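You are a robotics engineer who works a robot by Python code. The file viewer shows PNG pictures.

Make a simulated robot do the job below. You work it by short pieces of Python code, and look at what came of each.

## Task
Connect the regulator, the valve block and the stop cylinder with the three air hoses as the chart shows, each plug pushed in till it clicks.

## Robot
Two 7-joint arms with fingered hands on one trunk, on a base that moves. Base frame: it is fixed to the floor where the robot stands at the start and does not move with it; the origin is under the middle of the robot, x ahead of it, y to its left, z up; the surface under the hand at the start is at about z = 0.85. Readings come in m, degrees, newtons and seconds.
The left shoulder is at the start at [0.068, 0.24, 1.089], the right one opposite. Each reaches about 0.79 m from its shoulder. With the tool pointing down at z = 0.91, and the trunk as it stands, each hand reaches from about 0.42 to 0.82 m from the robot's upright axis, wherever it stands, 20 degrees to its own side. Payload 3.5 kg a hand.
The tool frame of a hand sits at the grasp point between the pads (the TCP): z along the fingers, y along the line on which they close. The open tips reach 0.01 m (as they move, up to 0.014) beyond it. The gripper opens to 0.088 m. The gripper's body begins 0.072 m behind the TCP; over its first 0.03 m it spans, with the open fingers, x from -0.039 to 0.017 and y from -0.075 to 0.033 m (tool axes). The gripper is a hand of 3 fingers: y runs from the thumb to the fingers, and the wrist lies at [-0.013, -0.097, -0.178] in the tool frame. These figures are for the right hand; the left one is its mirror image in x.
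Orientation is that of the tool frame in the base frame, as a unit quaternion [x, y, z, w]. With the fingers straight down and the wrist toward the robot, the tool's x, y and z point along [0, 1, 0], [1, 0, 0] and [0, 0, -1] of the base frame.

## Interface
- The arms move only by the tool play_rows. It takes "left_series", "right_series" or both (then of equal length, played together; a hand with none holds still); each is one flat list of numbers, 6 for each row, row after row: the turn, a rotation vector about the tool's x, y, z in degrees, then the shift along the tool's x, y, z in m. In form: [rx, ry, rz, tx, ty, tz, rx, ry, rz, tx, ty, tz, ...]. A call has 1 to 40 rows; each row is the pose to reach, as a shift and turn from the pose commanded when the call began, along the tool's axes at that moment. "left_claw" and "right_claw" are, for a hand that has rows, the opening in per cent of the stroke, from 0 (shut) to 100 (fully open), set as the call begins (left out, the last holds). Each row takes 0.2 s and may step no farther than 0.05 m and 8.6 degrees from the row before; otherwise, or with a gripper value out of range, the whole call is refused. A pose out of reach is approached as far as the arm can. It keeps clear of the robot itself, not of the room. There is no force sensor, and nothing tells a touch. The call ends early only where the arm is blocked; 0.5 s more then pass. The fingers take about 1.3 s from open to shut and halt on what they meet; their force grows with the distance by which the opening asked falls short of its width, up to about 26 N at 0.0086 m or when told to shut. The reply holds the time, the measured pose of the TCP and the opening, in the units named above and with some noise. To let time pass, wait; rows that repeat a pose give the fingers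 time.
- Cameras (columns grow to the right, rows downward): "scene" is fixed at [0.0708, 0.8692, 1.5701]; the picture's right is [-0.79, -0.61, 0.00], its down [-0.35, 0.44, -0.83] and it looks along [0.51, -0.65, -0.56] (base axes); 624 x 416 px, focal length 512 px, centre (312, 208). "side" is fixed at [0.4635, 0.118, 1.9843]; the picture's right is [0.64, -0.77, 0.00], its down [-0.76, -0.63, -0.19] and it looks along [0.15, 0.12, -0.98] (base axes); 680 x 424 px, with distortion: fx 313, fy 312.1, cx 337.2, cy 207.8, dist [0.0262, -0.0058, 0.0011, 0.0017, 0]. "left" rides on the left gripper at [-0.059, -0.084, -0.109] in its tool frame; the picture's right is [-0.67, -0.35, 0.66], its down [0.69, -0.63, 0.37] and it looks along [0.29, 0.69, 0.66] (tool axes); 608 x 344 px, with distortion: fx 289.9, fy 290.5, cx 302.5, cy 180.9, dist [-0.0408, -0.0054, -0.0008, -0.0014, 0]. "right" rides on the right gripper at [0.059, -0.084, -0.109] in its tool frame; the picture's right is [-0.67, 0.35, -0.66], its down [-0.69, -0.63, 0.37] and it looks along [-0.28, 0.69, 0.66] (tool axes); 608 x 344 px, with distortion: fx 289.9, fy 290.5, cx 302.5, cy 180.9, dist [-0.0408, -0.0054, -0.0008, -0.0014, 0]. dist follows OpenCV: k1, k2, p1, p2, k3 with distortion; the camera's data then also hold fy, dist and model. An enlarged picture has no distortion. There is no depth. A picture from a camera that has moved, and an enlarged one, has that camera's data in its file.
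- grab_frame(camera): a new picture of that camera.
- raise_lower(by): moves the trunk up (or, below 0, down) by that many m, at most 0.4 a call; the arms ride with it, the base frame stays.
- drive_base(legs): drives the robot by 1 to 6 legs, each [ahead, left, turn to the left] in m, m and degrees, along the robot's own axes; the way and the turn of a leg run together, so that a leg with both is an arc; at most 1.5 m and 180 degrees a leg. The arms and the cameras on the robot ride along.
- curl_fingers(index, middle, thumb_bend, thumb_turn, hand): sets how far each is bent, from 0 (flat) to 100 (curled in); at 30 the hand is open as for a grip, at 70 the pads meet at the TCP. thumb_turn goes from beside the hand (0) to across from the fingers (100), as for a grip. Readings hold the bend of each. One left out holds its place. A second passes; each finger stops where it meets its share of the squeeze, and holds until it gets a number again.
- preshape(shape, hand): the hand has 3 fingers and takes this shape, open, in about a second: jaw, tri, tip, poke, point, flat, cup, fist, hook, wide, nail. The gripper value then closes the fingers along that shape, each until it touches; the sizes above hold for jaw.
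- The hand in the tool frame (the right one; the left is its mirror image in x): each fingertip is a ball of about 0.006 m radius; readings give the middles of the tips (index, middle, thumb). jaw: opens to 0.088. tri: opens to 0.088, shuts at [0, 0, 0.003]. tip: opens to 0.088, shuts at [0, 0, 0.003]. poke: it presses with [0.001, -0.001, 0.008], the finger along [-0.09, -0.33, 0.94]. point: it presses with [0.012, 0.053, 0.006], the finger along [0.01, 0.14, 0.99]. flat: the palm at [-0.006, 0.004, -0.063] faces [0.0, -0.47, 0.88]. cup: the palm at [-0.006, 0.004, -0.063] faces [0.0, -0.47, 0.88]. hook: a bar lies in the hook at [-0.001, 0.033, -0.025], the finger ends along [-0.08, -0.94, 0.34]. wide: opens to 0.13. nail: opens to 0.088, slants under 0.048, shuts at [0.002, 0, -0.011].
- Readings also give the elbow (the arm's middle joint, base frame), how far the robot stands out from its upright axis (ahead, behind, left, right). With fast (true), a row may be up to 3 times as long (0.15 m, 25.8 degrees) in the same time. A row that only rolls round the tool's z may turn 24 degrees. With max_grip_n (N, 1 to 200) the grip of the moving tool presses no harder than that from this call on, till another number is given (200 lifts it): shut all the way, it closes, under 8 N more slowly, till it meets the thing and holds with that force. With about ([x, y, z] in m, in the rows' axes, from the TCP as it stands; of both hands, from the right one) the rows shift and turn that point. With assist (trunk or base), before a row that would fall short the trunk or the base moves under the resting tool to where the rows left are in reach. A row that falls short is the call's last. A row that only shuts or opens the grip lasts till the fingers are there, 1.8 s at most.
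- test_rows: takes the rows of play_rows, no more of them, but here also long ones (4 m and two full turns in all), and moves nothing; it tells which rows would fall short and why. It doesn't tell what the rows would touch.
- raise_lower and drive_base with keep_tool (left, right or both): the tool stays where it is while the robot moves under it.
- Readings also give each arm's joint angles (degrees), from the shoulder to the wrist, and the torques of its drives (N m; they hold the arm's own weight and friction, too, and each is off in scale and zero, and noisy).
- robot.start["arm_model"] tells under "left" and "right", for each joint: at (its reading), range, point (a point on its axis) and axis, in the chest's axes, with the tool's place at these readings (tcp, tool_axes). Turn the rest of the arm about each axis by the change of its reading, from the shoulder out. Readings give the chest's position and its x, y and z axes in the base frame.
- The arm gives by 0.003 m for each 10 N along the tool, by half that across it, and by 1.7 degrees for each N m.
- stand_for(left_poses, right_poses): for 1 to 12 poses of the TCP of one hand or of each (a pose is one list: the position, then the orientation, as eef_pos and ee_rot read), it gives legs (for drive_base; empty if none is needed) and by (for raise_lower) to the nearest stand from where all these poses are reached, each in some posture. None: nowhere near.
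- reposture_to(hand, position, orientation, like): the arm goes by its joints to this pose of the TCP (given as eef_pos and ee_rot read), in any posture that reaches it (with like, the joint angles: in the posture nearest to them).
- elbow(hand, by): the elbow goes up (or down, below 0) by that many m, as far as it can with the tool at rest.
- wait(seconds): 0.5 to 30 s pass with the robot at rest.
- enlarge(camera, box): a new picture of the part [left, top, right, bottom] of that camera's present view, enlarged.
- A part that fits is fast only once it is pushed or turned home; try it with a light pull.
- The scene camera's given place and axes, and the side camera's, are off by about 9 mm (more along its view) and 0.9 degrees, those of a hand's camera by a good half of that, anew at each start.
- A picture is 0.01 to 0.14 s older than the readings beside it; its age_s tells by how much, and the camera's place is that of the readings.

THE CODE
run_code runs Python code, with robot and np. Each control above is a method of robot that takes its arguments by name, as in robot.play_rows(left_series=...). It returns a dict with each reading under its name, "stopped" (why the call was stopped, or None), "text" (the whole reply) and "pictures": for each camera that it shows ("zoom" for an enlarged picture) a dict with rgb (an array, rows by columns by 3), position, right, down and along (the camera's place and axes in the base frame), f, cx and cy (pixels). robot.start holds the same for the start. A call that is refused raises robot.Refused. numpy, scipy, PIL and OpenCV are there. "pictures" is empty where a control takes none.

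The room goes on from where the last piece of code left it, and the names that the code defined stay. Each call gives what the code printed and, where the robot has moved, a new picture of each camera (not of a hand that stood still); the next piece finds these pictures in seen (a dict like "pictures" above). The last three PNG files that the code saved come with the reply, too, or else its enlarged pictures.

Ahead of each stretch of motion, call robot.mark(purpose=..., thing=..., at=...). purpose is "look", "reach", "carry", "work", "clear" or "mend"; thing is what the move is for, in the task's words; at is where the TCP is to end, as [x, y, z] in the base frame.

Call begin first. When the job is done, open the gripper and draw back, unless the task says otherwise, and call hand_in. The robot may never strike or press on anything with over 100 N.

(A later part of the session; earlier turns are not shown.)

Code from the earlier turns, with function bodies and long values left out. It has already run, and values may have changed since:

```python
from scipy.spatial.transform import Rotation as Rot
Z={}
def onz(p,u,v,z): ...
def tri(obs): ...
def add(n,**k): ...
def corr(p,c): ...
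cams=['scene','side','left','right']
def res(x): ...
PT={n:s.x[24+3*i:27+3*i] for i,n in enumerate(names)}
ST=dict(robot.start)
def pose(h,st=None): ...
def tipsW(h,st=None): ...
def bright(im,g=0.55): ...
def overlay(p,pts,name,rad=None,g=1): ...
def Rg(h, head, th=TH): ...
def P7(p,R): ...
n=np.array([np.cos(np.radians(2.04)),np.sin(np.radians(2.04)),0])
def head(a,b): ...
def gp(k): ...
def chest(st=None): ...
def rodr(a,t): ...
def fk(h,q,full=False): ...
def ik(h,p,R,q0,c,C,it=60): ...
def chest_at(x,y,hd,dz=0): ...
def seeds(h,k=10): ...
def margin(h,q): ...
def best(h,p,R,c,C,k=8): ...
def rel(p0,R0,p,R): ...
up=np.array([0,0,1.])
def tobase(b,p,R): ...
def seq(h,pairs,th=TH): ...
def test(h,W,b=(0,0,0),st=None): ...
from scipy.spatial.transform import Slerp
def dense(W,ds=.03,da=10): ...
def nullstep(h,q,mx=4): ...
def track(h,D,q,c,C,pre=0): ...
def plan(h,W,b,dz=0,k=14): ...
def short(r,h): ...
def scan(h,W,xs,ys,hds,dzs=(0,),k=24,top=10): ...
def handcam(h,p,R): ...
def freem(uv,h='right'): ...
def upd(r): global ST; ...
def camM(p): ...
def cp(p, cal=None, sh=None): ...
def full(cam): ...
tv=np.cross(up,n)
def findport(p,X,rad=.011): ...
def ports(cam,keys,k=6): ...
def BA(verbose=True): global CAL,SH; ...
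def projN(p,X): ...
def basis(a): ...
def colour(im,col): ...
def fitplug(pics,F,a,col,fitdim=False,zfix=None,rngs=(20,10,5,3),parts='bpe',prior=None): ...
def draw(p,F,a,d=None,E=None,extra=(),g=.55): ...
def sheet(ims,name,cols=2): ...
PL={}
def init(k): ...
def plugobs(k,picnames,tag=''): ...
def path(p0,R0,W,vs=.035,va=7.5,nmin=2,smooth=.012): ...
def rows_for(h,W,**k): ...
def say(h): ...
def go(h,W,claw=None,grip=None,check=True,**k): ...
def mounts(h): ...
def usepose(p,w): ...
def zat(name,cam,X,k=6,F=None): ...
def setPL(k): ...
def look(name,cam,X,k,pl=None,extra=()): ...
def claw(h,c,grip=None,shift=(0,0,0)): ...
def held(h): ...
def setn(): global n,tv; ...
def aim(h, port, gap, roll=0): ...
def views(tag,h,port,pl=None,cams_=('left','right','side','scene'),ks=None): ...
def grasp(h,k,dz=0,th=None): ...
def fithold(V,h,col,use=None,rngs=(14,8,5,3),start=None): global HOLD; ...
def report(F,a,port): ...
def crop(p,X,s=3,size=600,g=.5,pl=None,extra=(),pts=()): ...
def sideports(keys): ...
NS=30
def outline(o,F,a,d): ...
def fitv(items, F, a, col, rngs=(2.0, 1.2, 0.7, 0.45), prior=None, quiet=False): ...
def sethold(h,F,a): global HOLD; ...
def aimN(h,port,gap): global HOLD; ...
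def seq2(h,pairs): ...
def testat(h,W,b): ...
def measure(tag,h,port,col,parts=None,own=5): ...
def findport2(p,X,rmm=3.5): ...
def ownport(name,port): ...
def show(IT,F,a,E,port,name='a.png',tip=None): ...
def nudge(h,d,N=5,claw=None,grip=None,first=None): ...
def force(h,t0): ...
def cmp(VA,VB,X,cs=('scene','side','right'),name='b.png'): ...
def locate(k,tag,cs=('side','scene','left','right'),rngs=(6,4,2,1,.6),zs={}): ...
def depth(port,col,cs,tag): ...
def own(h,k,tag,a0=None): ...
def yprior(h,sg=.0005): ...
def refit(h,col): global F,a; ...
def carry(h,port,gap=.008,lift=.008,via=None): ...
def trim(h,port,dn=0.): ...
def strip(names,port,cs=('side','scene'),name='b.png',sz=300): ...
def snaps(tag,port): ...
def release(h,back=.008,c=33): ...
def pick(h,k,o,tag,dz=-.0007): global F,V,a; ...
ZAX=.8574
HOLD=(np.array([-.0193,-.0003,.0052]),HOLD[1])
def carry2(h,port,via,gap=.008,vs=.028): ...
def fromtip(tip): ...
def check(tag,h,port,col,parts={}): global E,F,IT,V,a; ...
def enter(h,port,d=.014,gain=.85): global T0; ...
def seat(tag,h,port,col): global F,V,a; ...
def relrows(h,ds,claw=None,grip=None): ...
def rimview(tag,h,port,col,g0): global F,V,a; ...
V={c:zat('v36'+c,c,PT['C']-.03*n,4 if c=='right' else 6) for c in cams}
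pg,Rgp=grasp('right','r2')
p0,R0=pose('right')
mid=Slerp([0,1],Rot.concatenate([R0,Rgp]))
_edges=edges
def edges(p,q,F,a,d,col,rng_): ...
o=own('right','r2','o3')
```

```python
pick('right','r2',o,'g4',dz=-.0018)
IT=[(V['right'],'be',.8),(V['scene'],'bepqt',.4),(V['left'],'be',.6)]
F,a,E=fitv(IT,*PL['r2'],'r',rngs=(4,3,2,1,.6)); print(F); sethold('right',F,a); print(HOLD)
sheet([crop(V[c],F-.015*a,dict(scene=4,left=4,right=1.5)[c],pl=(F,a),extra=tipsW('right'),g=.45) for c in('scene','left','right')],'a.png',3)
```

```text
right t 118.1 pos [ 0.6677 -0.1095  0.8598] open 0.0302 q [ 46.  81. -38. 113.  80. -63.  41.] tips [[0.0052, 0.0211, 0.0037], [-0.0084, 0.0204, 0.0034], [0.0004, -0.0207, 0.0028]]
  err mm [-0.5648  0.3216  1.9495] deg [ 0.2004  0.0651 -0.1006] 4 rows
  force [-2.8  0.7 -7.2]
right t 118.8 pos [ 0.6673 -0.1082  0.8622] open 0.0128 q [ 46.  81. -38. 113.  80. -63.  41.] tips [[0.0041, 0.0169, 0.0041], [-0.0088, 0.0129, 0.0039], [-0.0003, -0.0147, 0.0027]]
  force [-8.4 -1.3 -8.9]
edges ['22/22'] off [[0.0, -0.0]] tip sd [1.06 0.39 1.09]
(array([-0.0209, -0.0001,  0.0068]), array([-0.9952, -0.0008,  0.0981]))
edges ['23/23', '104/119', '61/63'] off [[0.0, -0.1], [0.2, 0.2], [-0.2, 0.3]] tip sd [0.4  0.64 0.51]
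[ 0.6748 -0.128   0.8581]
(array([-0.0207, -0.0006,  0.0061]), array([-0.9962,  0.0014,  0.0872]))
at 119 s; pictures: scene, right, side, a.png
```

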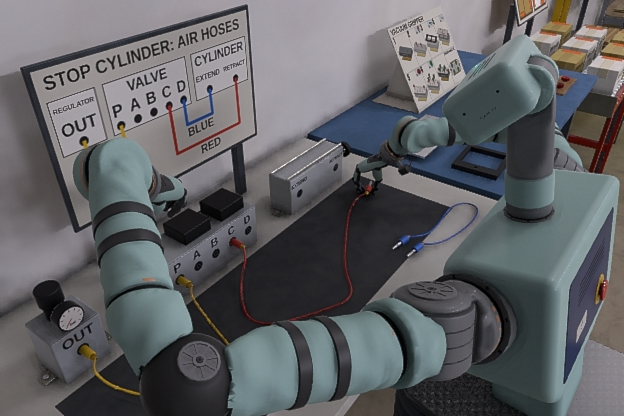

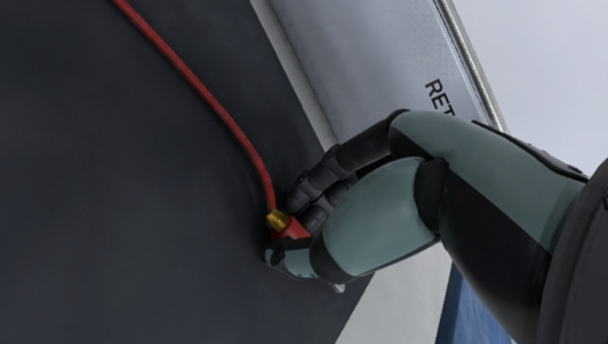

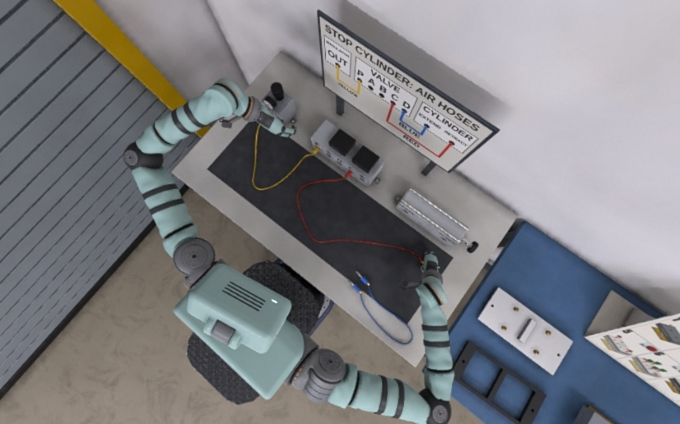

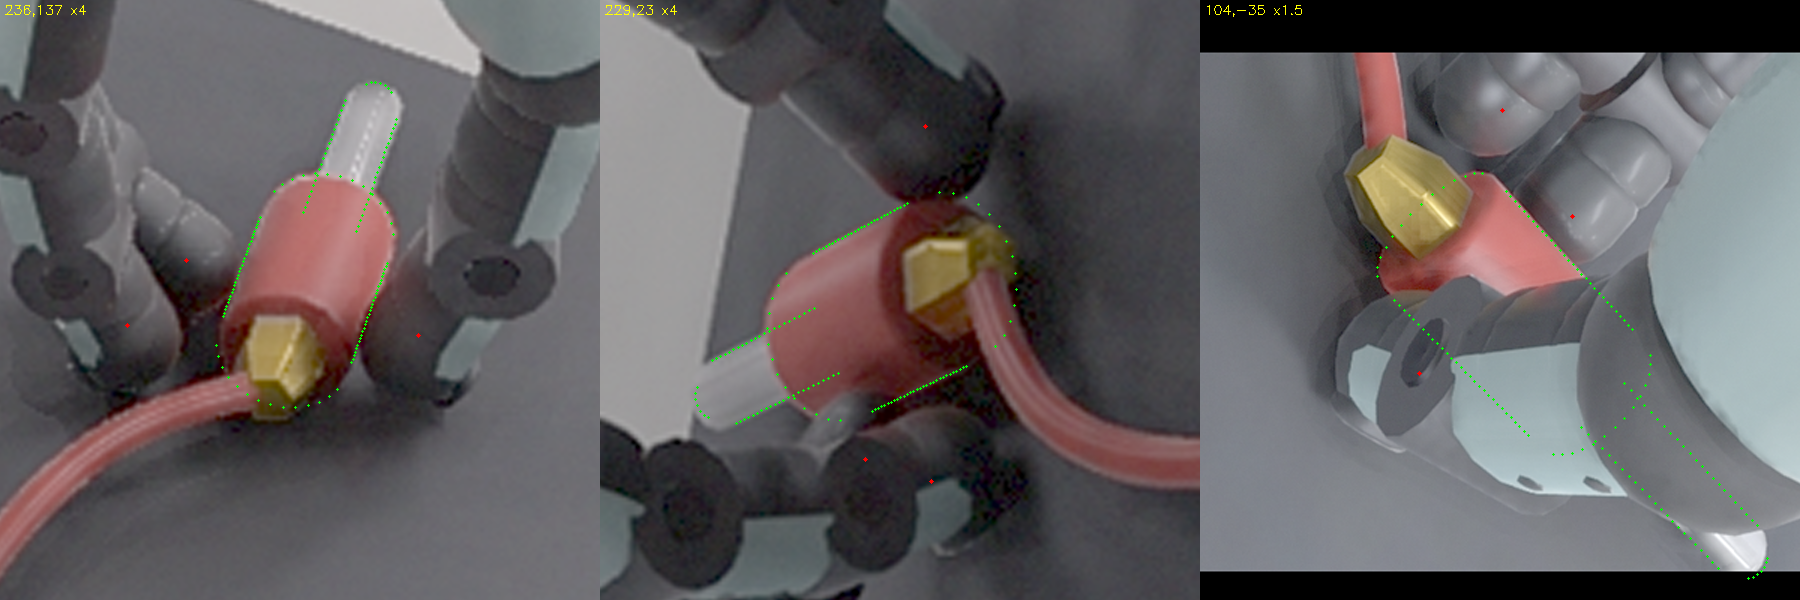

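```python
import inspect
say('right')
```

```text
right t 118.8 pos [ 0.6673 -0.1082  0.8622] open 0.0128 q [ 46.  81. -38. 113.  80. -63.  41.] tips [[0.0041, 0.0169, 0.0041], [-0.0088, 0.0129, 0.0039], [-0.0003, -0.0147, 0.0027]]
at 119 s; pictures: none, as the robot has not moved
```

```python
F,a=PL['r2']; print(F,a)
p,R=pose('right')
robot.mark(purpose='reach',thing='second red plug',at=list(map(float,p+.0018*up+.0015*a)))
nudge('right',.0016*up+.0015*np.array([a[0],a[1],0]),N=4,claw=0,grip=14)
h='right';k='r2';tag='r2g2'
V={h:zat(tag+h,h,F-.012*a,3.5)}; usepose(V[h],1); V[h]['shot']=None; yp=yprior(h)
F,a,E=fitv([(V[h],'be',.01)],F,a,k[0],rngs=(5,3,1.5,.6),prior=lambda FF,aa:np.r_[aa[2]/.02,(FF[2]-ZAX)/.002,yp(FF,aa)]); sethold(h,F,a); print(HOLD,F,a)
for c in cams:
    if c!=h: V[c]=zat(tag+c,c,F-.012*a,6)
sheet([draw(q,F,a,extra=tipsW(h)) for q in V.values() if q is not None],'a.png')
```

```text
[ 0.6755 -0.1274  0.8567] [ 0.3811 -0.9245  0.0006]
right t 119.8 pos [ 0.6652 -0.1095  0.8605] open 0.0064 q [ 46.  82. -38. 113.  81. -63.  41.] tips [[0.0058, 0.0102, 0.0035], [-0.0105, 0.0099, 0.0045], [0.0001, -0.0096, 0.0021]]
  moved n/left/up mm [-2.2 -1.2 -1.7] force n/left/up [ 5.8 -1.5  3.7]
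edges ['14/14'] off [[-0.0, 0.0]] tip sd [1.36 0.33 1.05]
(array([-0.0211, -0.0033,  0.0058]), array([-0.9844, -0.1463,  0.0972])) [ 0.6704 -0.1307  0.8569] [ 0.24   -0.9708  0.0026]
at 120 s; pictures: scene, right, side, a.png
```

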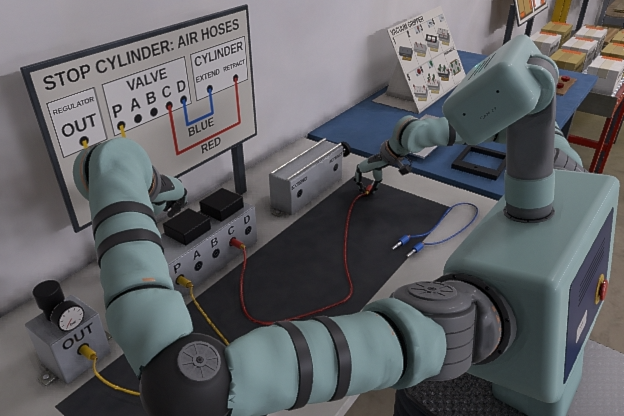

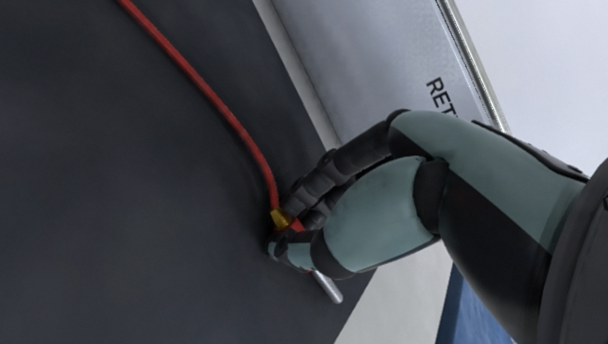

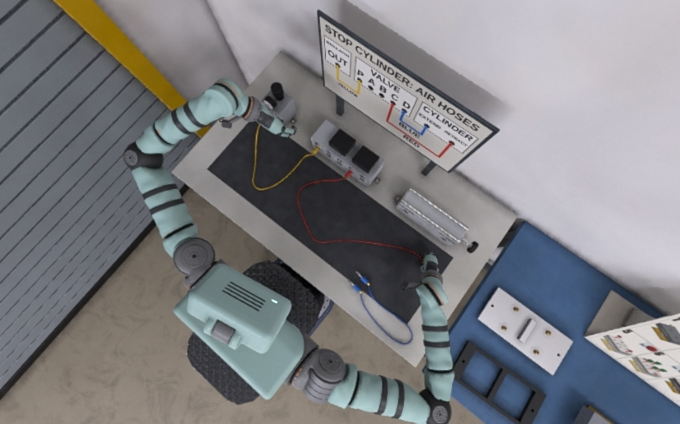

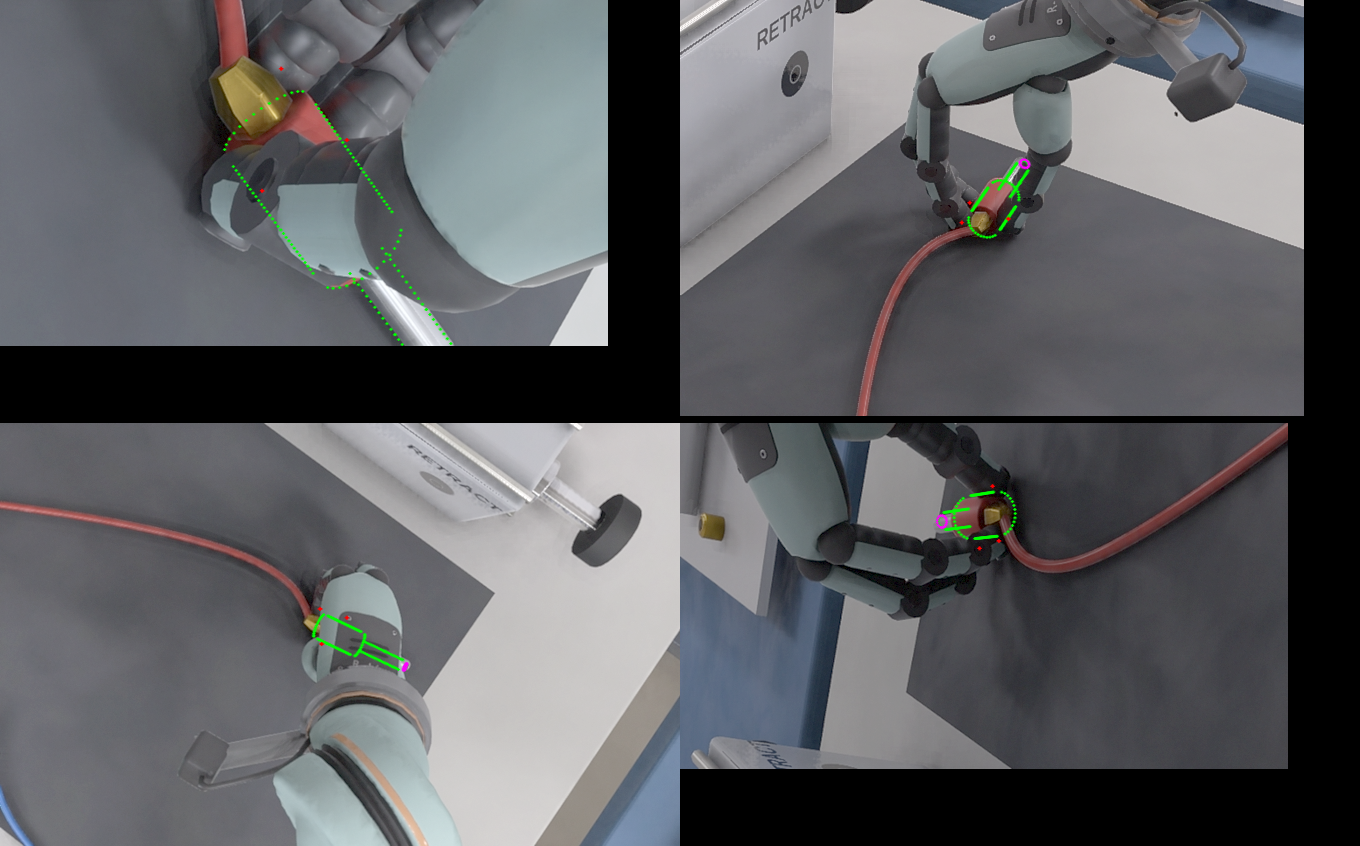

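```python
from PIL import Image
ims=[]
for c in ['right','scene','left','side']:
    p=V[c]; q=cp(p); k=q['f']/np.linalg.norm(q['position']-F)/1e3
    ims.append(crop(p,F-.015*a,30/k*k/1 if False else 32/k*k*1/k*k/ k*1 if False else 30*1.0/k*k/k*k/k if False else 11/k*2.6,size=650,extra=tipsW('right'),g=.7))
sheet(ims,'a.png',2)
```

```text
at 120 s; pictures: a.png
```

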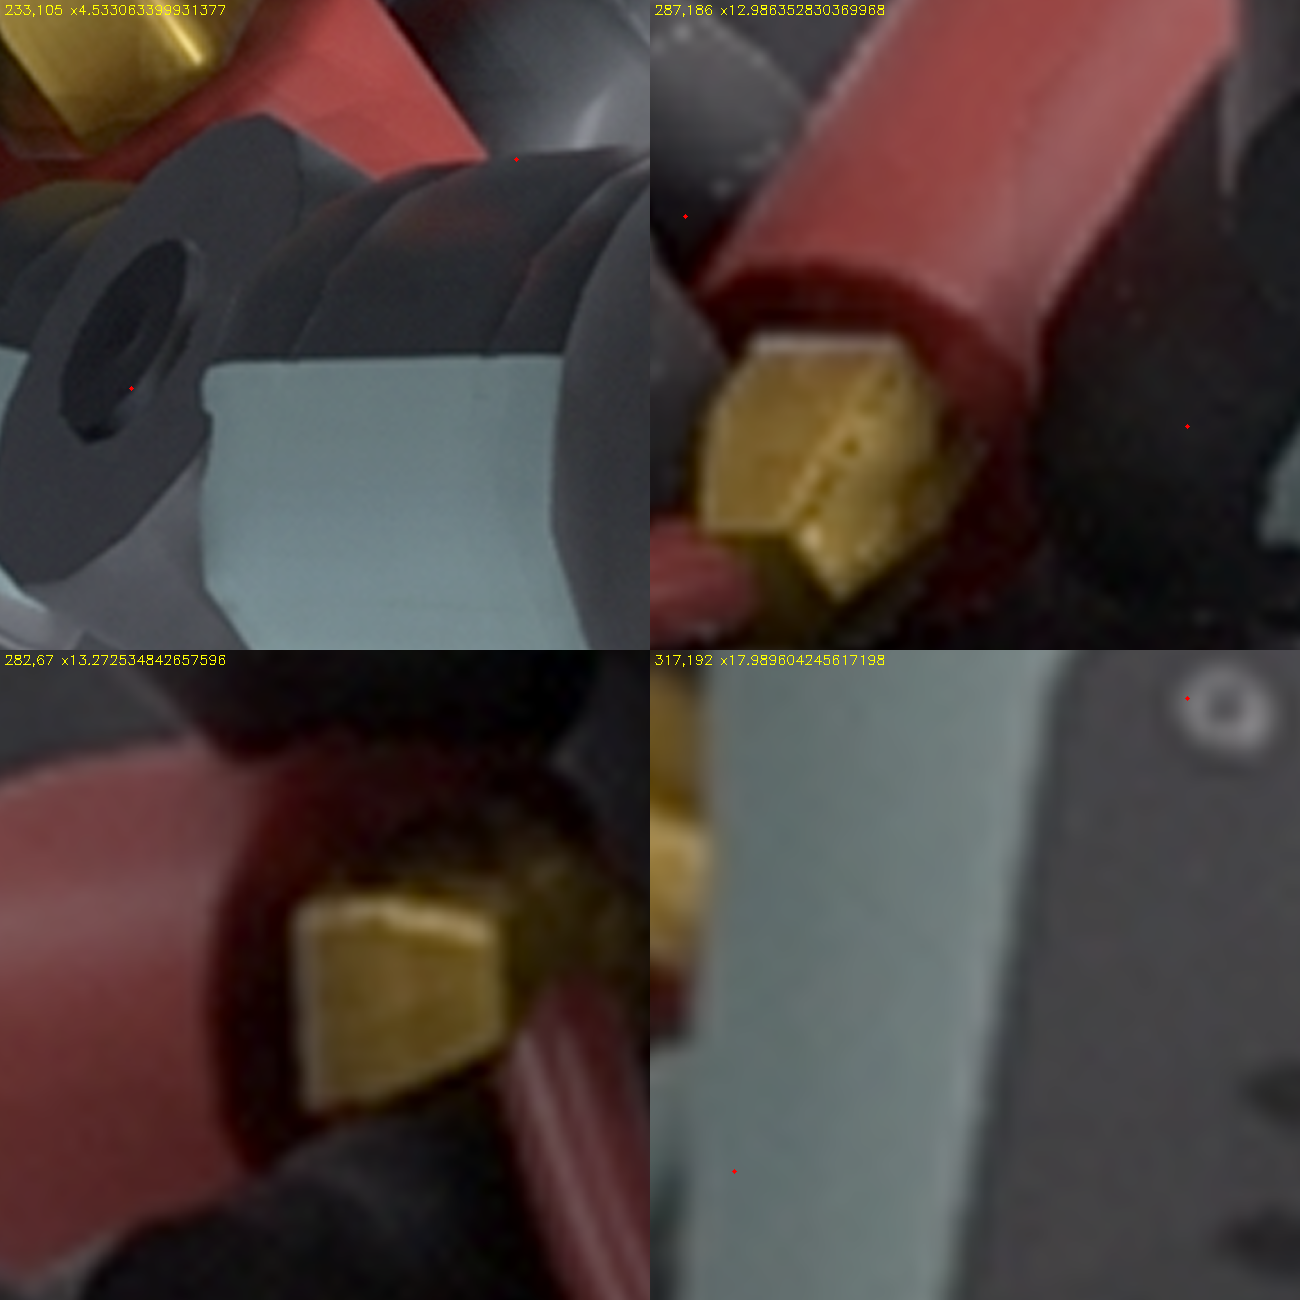

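```python
ims=[]
for c,s in [('right',1.9),('scene',4.2),('left',4.2),('side',5)]:
    p=V[c]
    ims.append(crop(p,F-.008*a,s,size=650,extra=tipsW('right'),g=.7))
sheet(ims,'a.png',2)
```

```text
at 120 s; pictures: a.png
```

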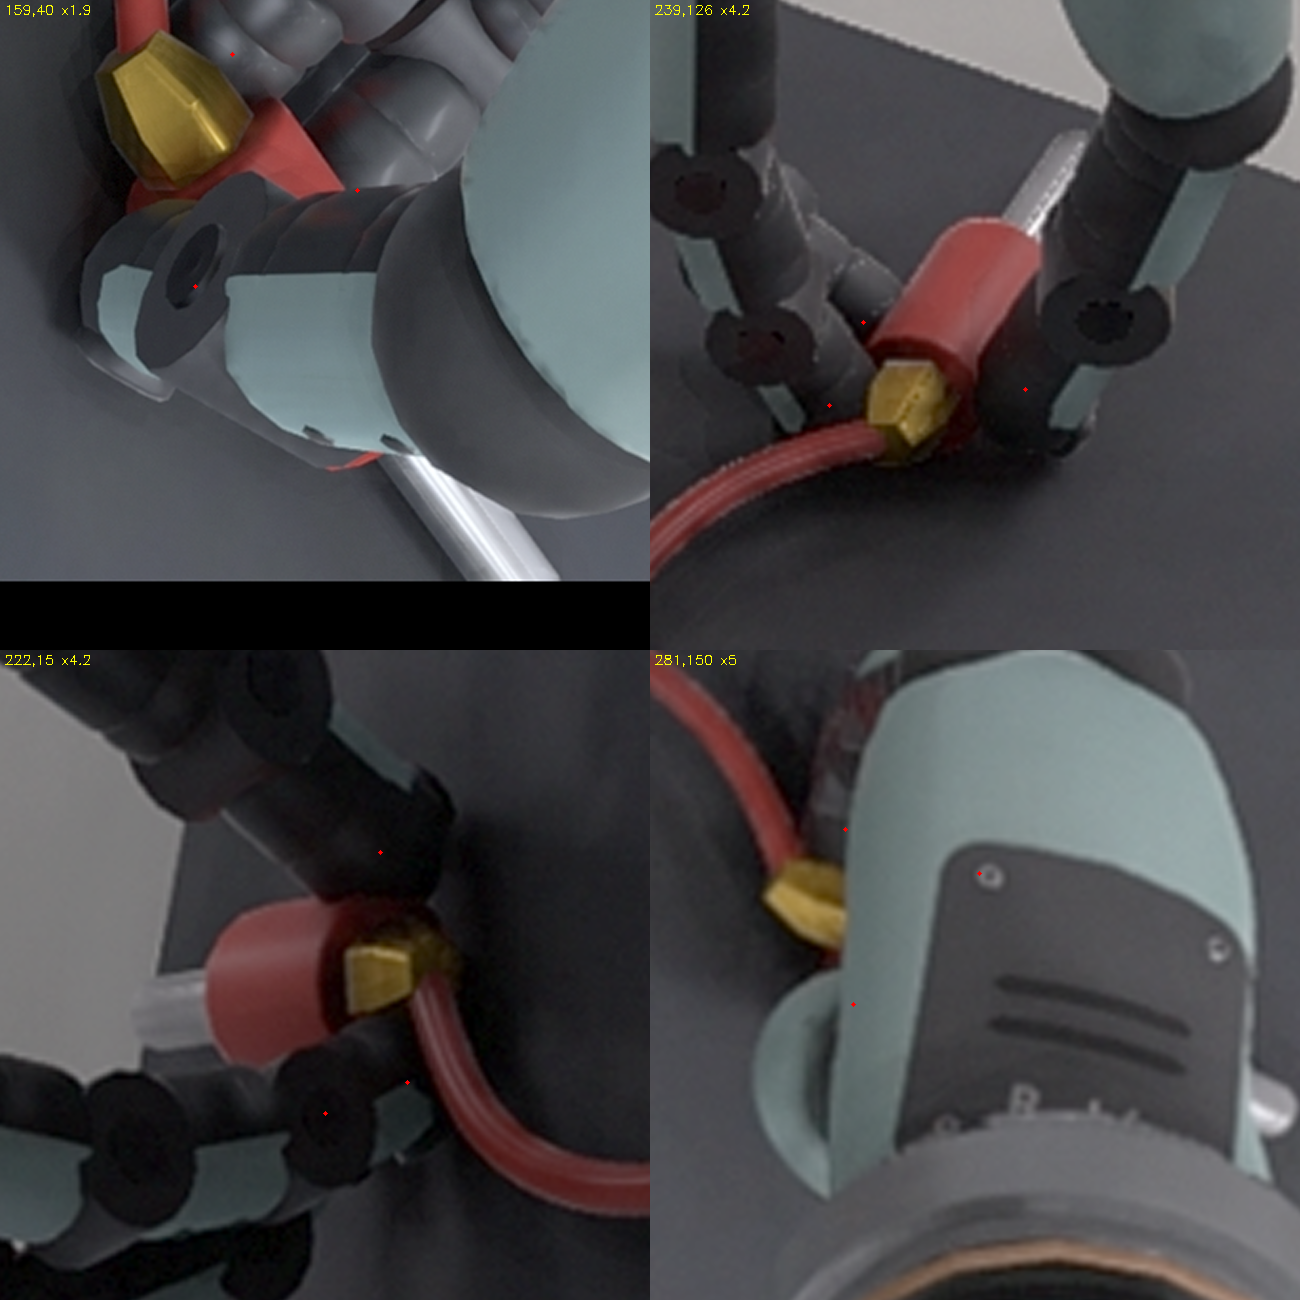

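```python
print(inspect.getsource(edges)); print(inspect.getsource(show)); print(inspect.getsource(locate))
IT=[(V['scene'],'be',.5),(V['left'],'be',2.),(V['side'],'qt',.5)]
F2,a2,E=fitv(IT,F,a,'r',rngs=(4,2.5,1.2,.7),prior=lambda FF,aa:np.r_[aa[2]/.1,(FF[2]-ZAX)/.003])
print(F2,a2,np.degrees(np.arctan2(a2[1],a2[0])))
show(IT,F2,a2,E,None)
```

```text
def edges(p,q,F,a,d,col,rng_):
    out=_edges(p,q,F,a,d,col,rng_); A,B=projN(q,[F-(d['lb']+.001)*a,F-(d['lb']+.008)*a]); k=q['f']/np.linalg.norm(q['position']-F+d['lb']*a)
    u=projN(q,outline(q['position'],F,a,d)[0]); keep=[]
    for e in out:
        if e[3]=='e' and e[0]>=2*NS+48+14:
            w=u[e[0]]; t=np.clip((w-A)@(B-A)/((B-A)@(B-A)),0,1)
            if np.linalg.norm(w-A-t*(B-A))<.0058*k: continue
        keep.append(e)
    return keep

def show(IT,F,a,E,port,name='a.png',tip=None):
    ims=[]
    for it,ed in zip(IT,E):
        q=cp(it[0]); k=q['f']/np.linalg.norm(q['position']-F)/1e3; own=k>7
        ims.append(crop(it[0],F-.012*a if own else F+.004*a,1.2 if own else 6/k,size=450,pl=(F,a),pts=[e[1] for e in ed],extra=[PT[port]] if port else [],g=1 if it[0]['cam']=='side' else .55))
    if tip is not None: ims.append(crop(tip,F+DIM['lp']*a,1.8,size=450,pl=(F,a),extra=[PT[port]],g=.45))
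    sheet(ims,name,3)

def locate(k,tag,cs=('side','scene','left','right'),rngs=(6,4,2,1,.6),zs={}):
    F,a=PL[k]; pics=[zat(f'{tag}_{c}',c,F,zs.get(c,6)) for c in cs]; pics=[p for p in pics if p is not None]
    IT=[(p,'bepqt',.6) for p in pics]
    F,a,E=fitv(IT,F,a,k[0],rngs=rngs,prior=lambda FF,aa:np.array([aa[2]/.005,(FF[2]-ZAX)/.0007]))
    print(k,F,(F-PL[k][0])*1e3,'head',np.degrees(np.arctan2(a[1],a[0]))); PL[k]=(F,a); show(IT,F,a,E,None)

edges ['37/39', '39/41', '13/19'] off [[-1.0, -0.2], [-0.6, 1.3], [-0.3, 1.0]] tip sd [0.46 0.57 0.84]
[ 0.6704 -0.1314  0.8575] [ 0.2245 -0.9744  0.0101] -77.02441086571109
at 120 s; pictures: a.png
```

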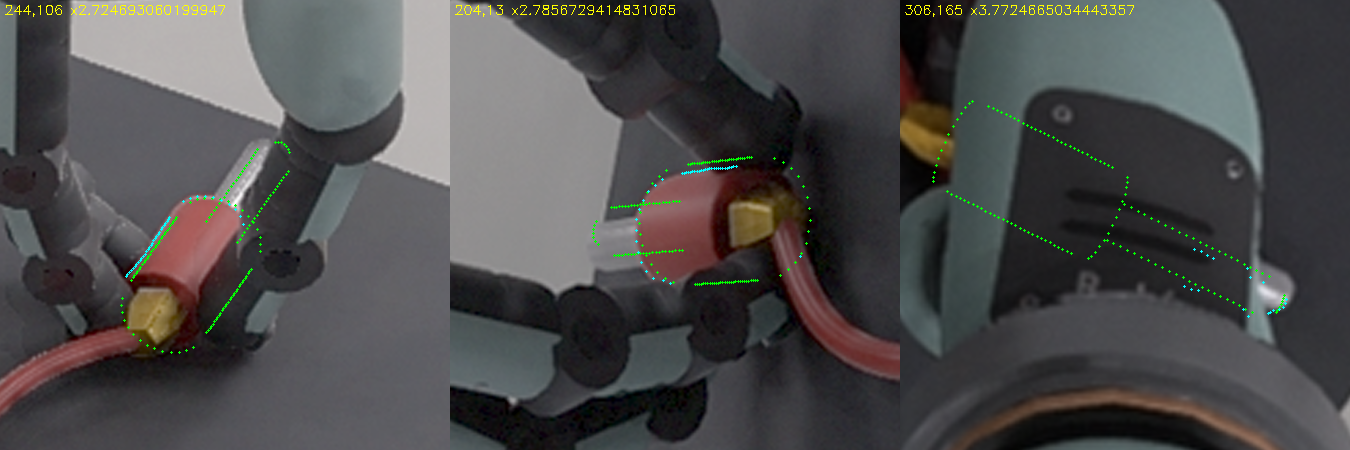

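```python
h='right'; p,R=pose(h); a0=np.array([np.cos(np.radians(-73)),np.sin(np.radians(-73)),0])
d=.0045*a0+.0012*up; robot.mark(purpose='mend',thing='second red plug',at=list(map(float,p+d)))
t0=np.array(ST[h+'_joint torques']); rows=[]
for s in (0,.15,.6,1,1):
    rows+=list(map(float,np.degrees(R.inv().apply(np.radians(-5*s)*up))))+list(map(float,R.inv().apply(d*s*[1,1,0]+.0012*up)))
upd(robot.play_rows(right_series=rows,right_claw=28)); say(h); print(force(h,t0),(pose(h)[0]-p)*1e3)
PL['r2']=(np.array([0.671,-0.131,ZAX]),a0)
o=own(h,'r2','r2o3'); p,R=pose(h)
print('in hand',R.inv().apply(o[0]-p)*1e3,R.inv().apply(o[1]))
F,a=o
V={h:Z['r2o3']}
for c in cams:
    if c!=h: V[c]=zat('r2o3'+c,c,F-.012*a,6)
sheet([draw(q,F,a,extra=tipsW(h)) for q in V.values() if q is not None],'b.png')
```

```text
right t 121.2 pos [ 0.6678 -0.1151  0.8606] open 0.0259 q [ 46.  81. -38. 114.  78. -66.  49.] tips [[0.0048, 0.0185, 0.0026], [-0.0102, 0.0188, 0.0029], [0.0001, -0.0191, 0.0015]]
[0.8 2.8 6.3] [ 2.6 -5.6  0.1]
edges ['39/39'] off [[-0.0, 0.0]] tip sd [0.4  0.22 0.34]
own [ 0.6729 -0.134   0.8565] [ 1.9008 -2.9978 -0.9088] -71.80187180999808
in hand [-19.0344  -0.7557   6.0949] [-0.9948  0.0151  0.1004]
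at 121 s; pictures: scene, right, side, a.png, b.png
```

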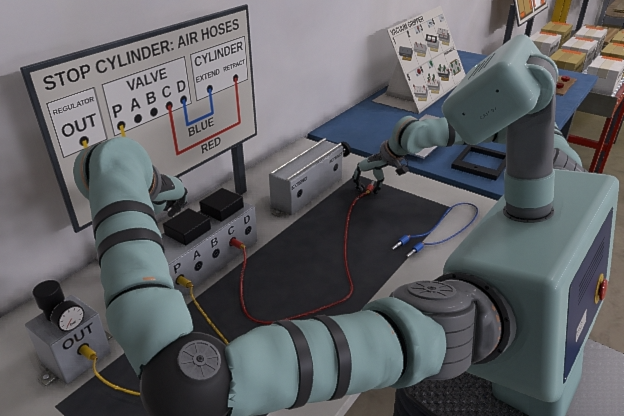

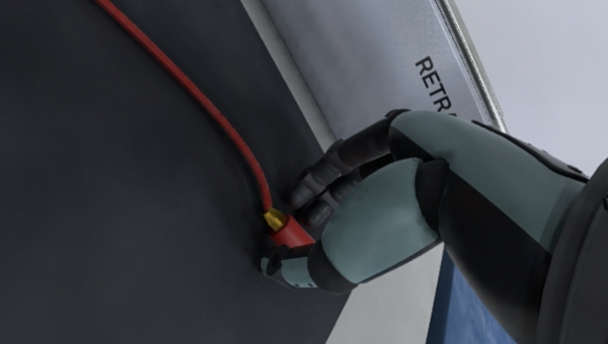

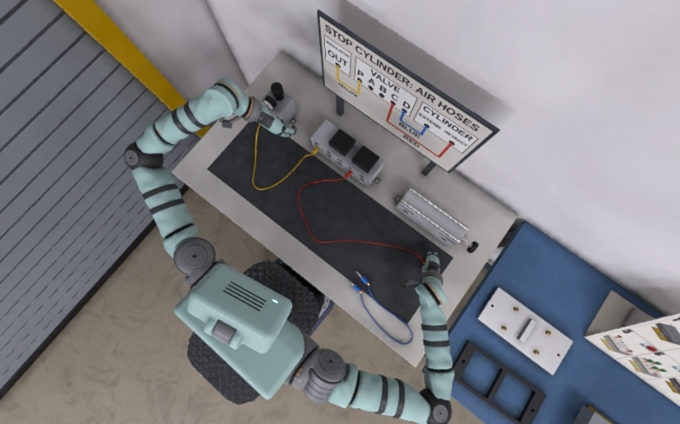

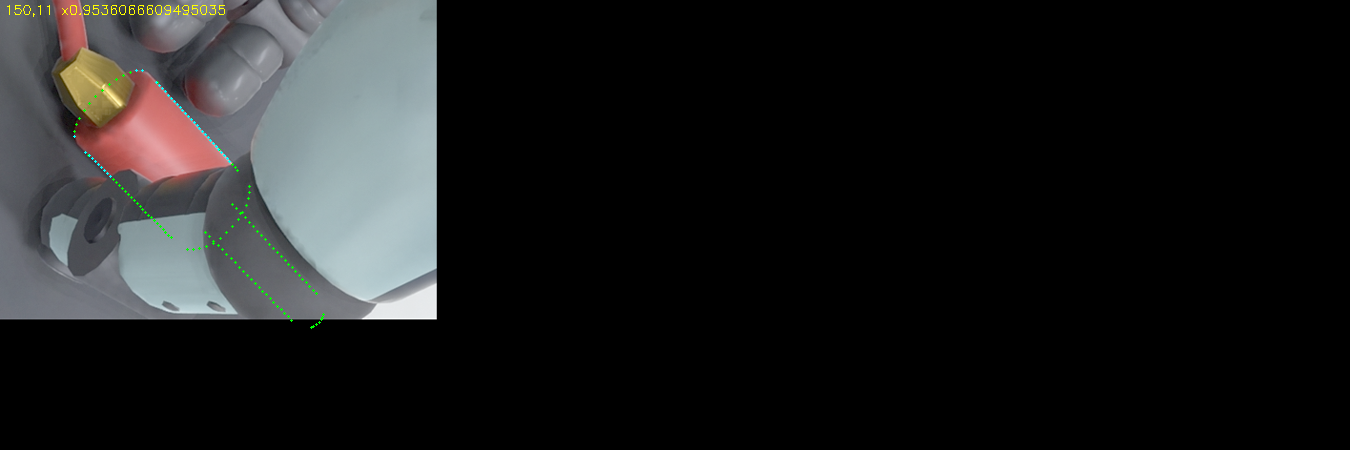

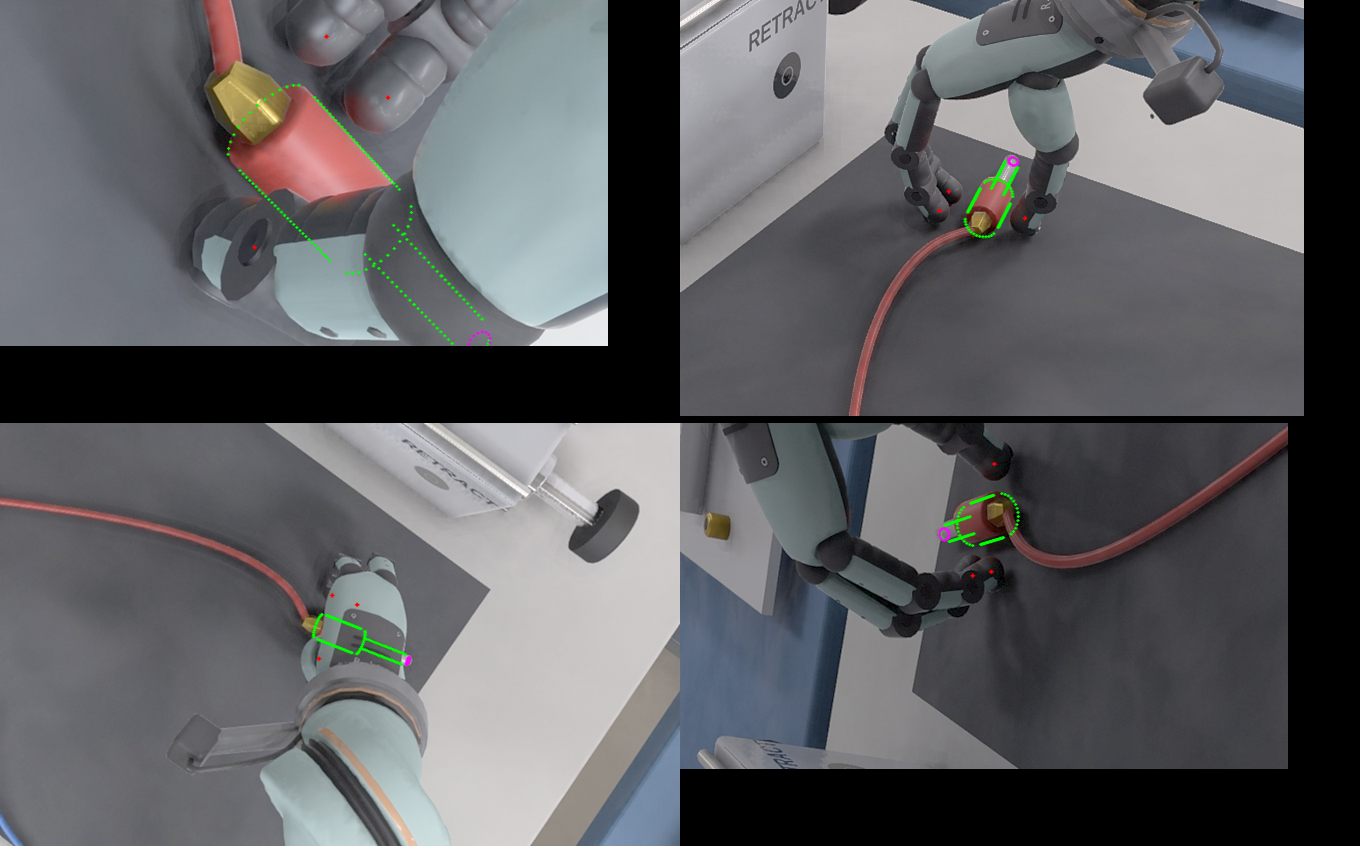

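```python
h='right'; F,a=o; PL['r2']=o
t0=np.array(ST[h+'_joint torques'])
nudge(h,.0015*np.array([a[0],a[1],0]),N=2); claw(h,0,grip=14); print(force(h,t0))
k='r2';tag='r2g3'
V={h:zat(tag+h,h,F-.012*a,3.5)}; usepose(V[h],1); V[h]['shot']=None; yp=yprior(h)
F,a,E=fitv([(V[h],'be',.01)],F,a,k[0],rngs=(5,3,1.5,.6),prior=lambda FF,aa:np.r_[aa[2]/.02,(FF[2]-ZAX)/.002,yp(FF,aa)]); sethold(h,F,a); print(HOLD,F,a)
for c in cams:
    if c!=h: V[c]=zat(tag+c,c,F-.012*a,6)
sheet([draw(q,F,a,extra=tipsW(h)) for q in V.values() if q is not None],'a.png')
```

```text
right t 122.0 pos [ 0.6677 -0.1166  0.8603] open 0.0259 q [ 46.  82. -38. 114.  78. -65.  48.] tips [[0.006, 0.0178, 0.003], [-0.009, 0.0184, 0.0023], [0.0001, -0.0191, 0.0015]]
  moved n/left/up mm [-0.2 -1.5 -0.3] force n/left/up [ 1.1 -0.1 -2. ]
right t 123.1 pos [ 0.6678 -0.1165  0.8606] open 0.0108 q [ 46.  82. -38. 114.  78. -65.  48.] tips [[0.0051, 0.0111, 0.003], [-0.0094, 0.0102, 0.0045], [-0.0007, -0.0132, 0.0028]]
[ 0.1 -0.1 -2.2]
edges ['26/26'] off [[0.0, -0.0]] tip sd [0.98 0.3  1.01]
(array([-0.0175, -0.0018,  0.0059]), array([-0.9947, -0.022 ,  0.1008])) [ 0.6715 -0.1342  0.8566] [ 0.2758 -0.9612  0.0019]
at 123 s; pictures: scene, right, side, a.png
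```

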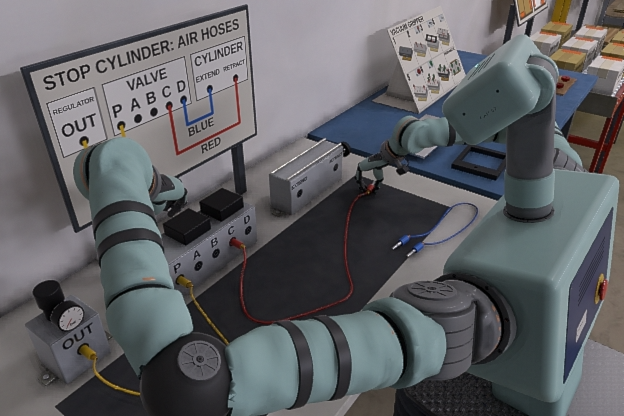

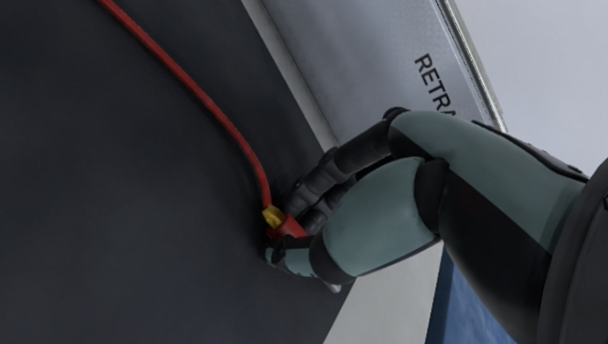

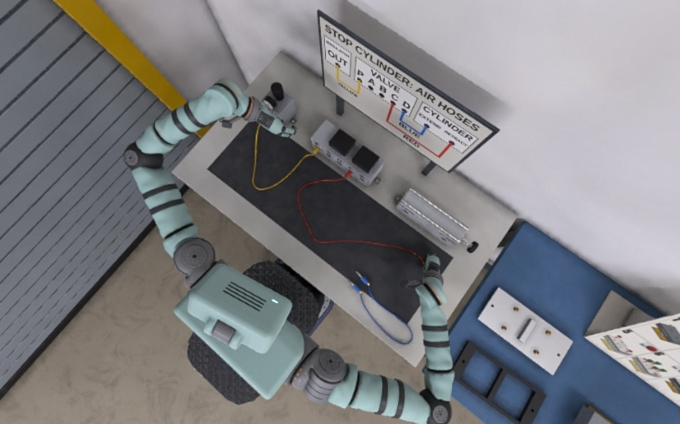

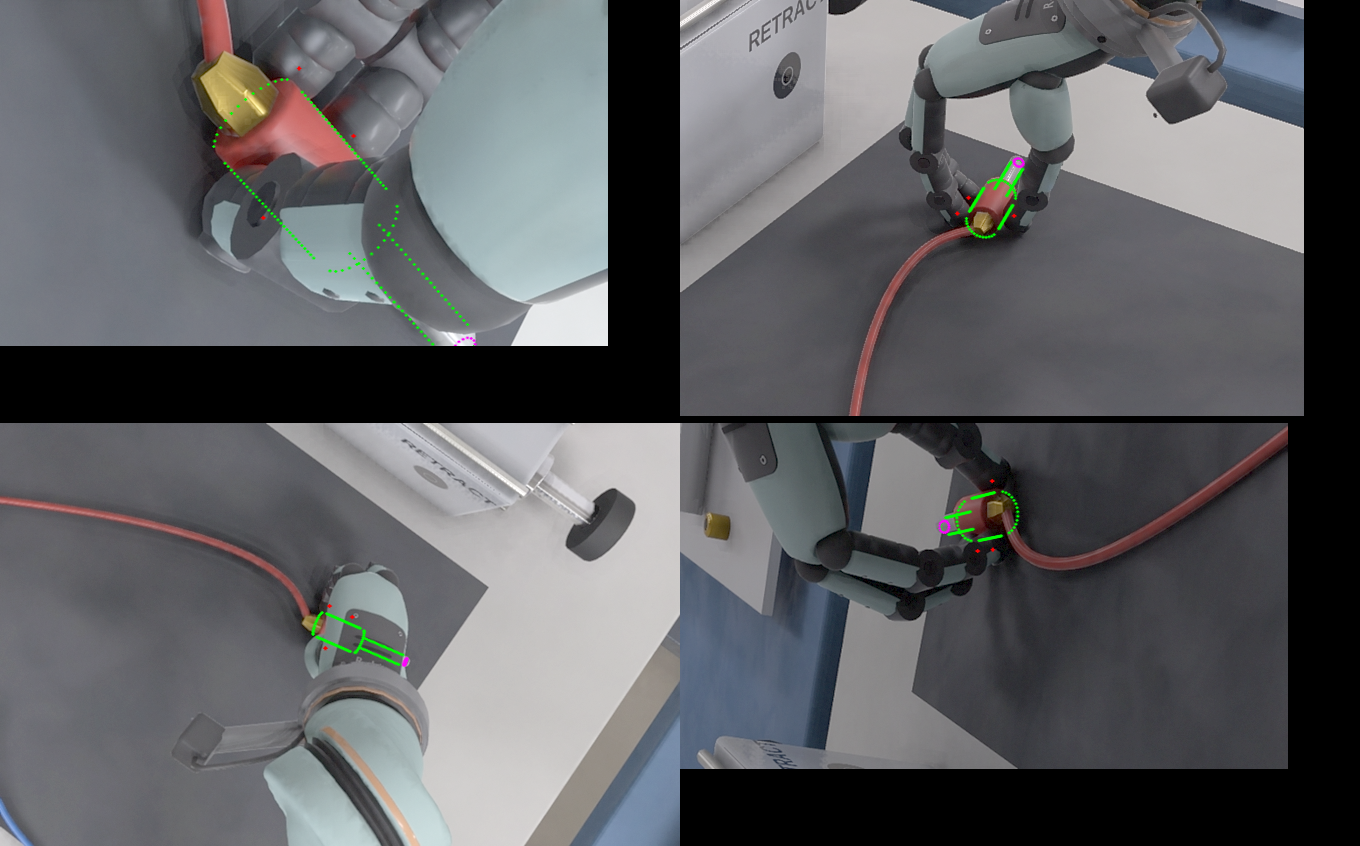

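```python
h='right'; p,R=aim(h,'R',.008); print(p)
robot.mark(purpose='carry',thing='second red plug to RETRACT',at=list(map(float,p)))
r=carry2(h,'R',[((0.669,-0.113,0.890),.3),((0.675,-0.107,0.901),.72)])
if r: check('R1',h,'R','r',parts={'left':'be'})
```

```text
[ 0.7101 -0.1016  0.9036]
right t 126.5 pos [ 0.7095 -0.1016  0.9036] open 0.0103 q [  65.   64.  -36.   71.  142. -104.  -46.] tips [[0.0062, 0.011, 0.0028], [-0.0105, 0.0096, 0.0028], [0.0001, -0.0108, 0.0023]]
  err mm [-0.5808 -0.0334 -0.0484] deg [ 0.0401 -0.0654  0.2514] 14 rows
P none; A 4.1 0.011; B 4.1 0.0109; C none; D 4.4 0.0109; E 4.9 0.0107; R none; 
own port offset mm [-0.1 -1.1] score 1.06
edges ['23/24', '11/11', '11/13'] off [[-0.1, 0.0], [-0.1, 0.6], [-0.4, 0.0]] tip sd [0.23 0.54 0.47]
tip: gap 8.5 left 3.5 up -5.7 | yaw 4.0 pitch -7.2
(array([-0.0174, -0.0003,  0.0077]), array([-0.9731,  0.0431,  0.2263]))
at 126 s; pictures: scene, right, side, a.png
```

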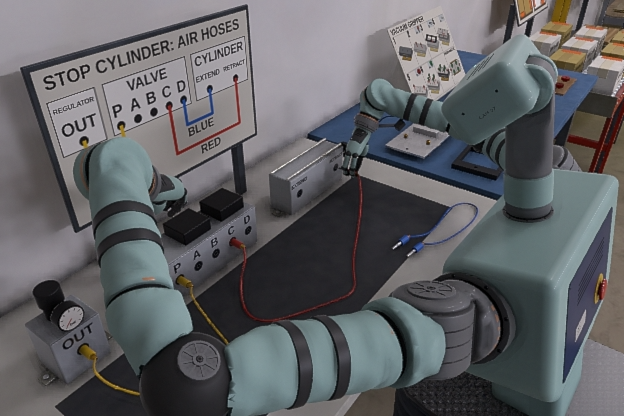

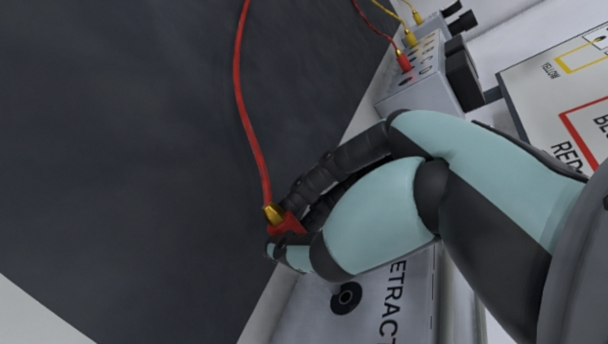

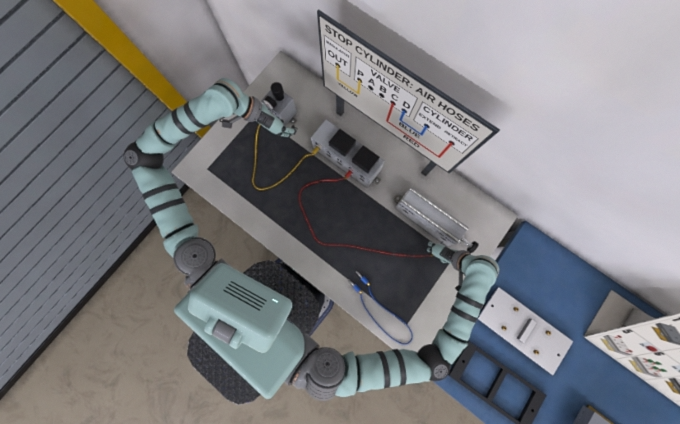

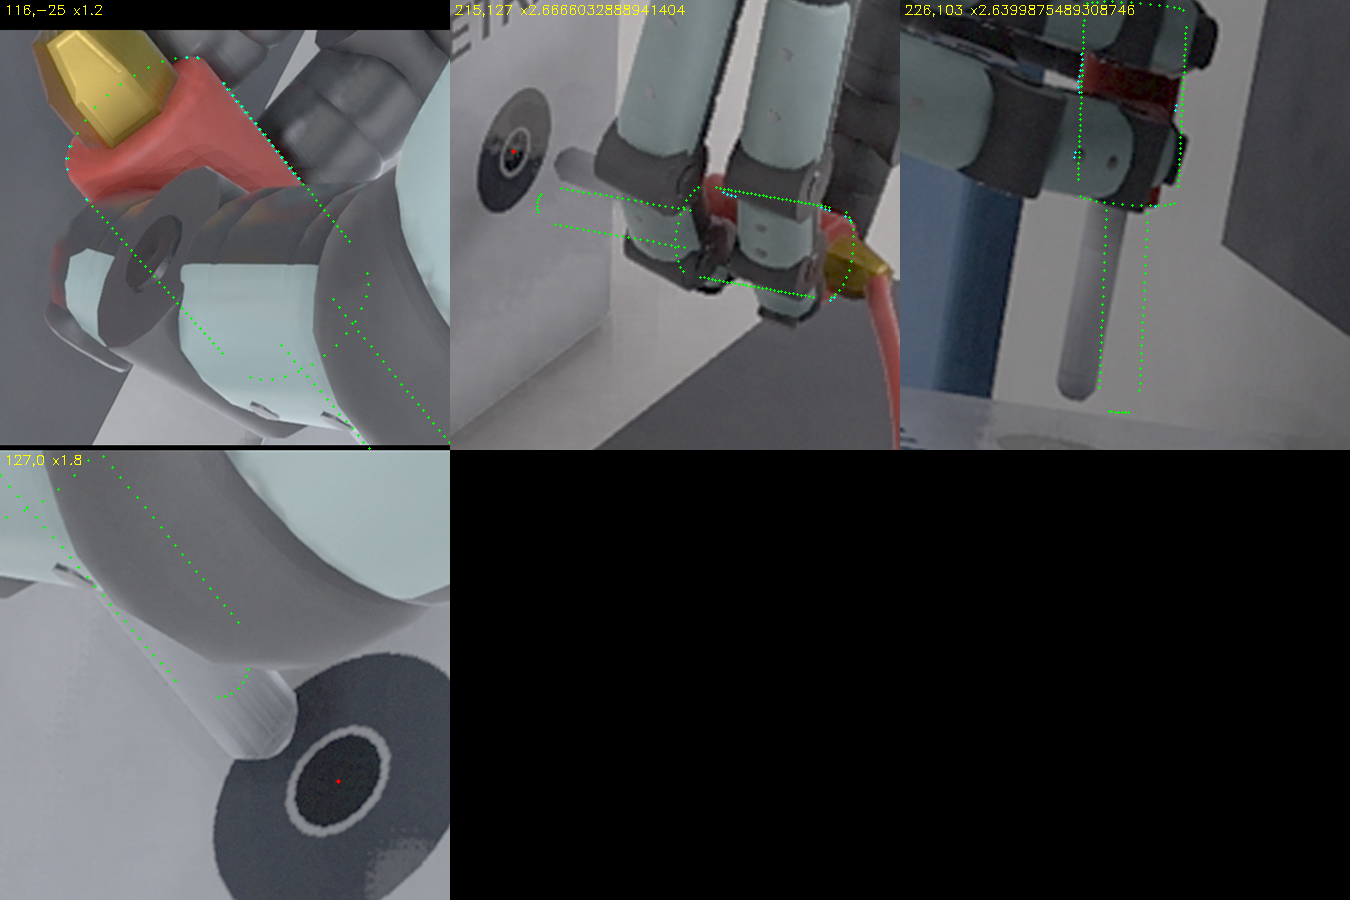

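```python
tip=PT['R']-.0095*n+.001*tv+.0015*up
F,a=fromtip(tip)
IT=[(V['right'],'be',.3),(V['scene'],'qt',.4),(V['left'],'qt',.3),(V['side'],'qt',.4),(V['tip'],'t',.3)]
F,a,E=fitv(IT,F,a,'r',rngs=(2.5,1.8,1.2,.7,.45)); report(F,a,'R')
show(IT[:4],F,a,E[:4],'R',tip=V['tip'])
```

```text
edges ['23/23', '25/29', '31/31', '22/25', '7/7'] off [[0.0, 0.0], [0.1, -0.2], [0.1, -0.0], [-0.1, 0.4], [0.2, 0.0]] tip sd [0.17 0.23 0.22]
tip: gap 8.3 left -2.0 up -0.1 | yaw -2.4 pitch -0.6
at 126 s; pictures: a.png
```

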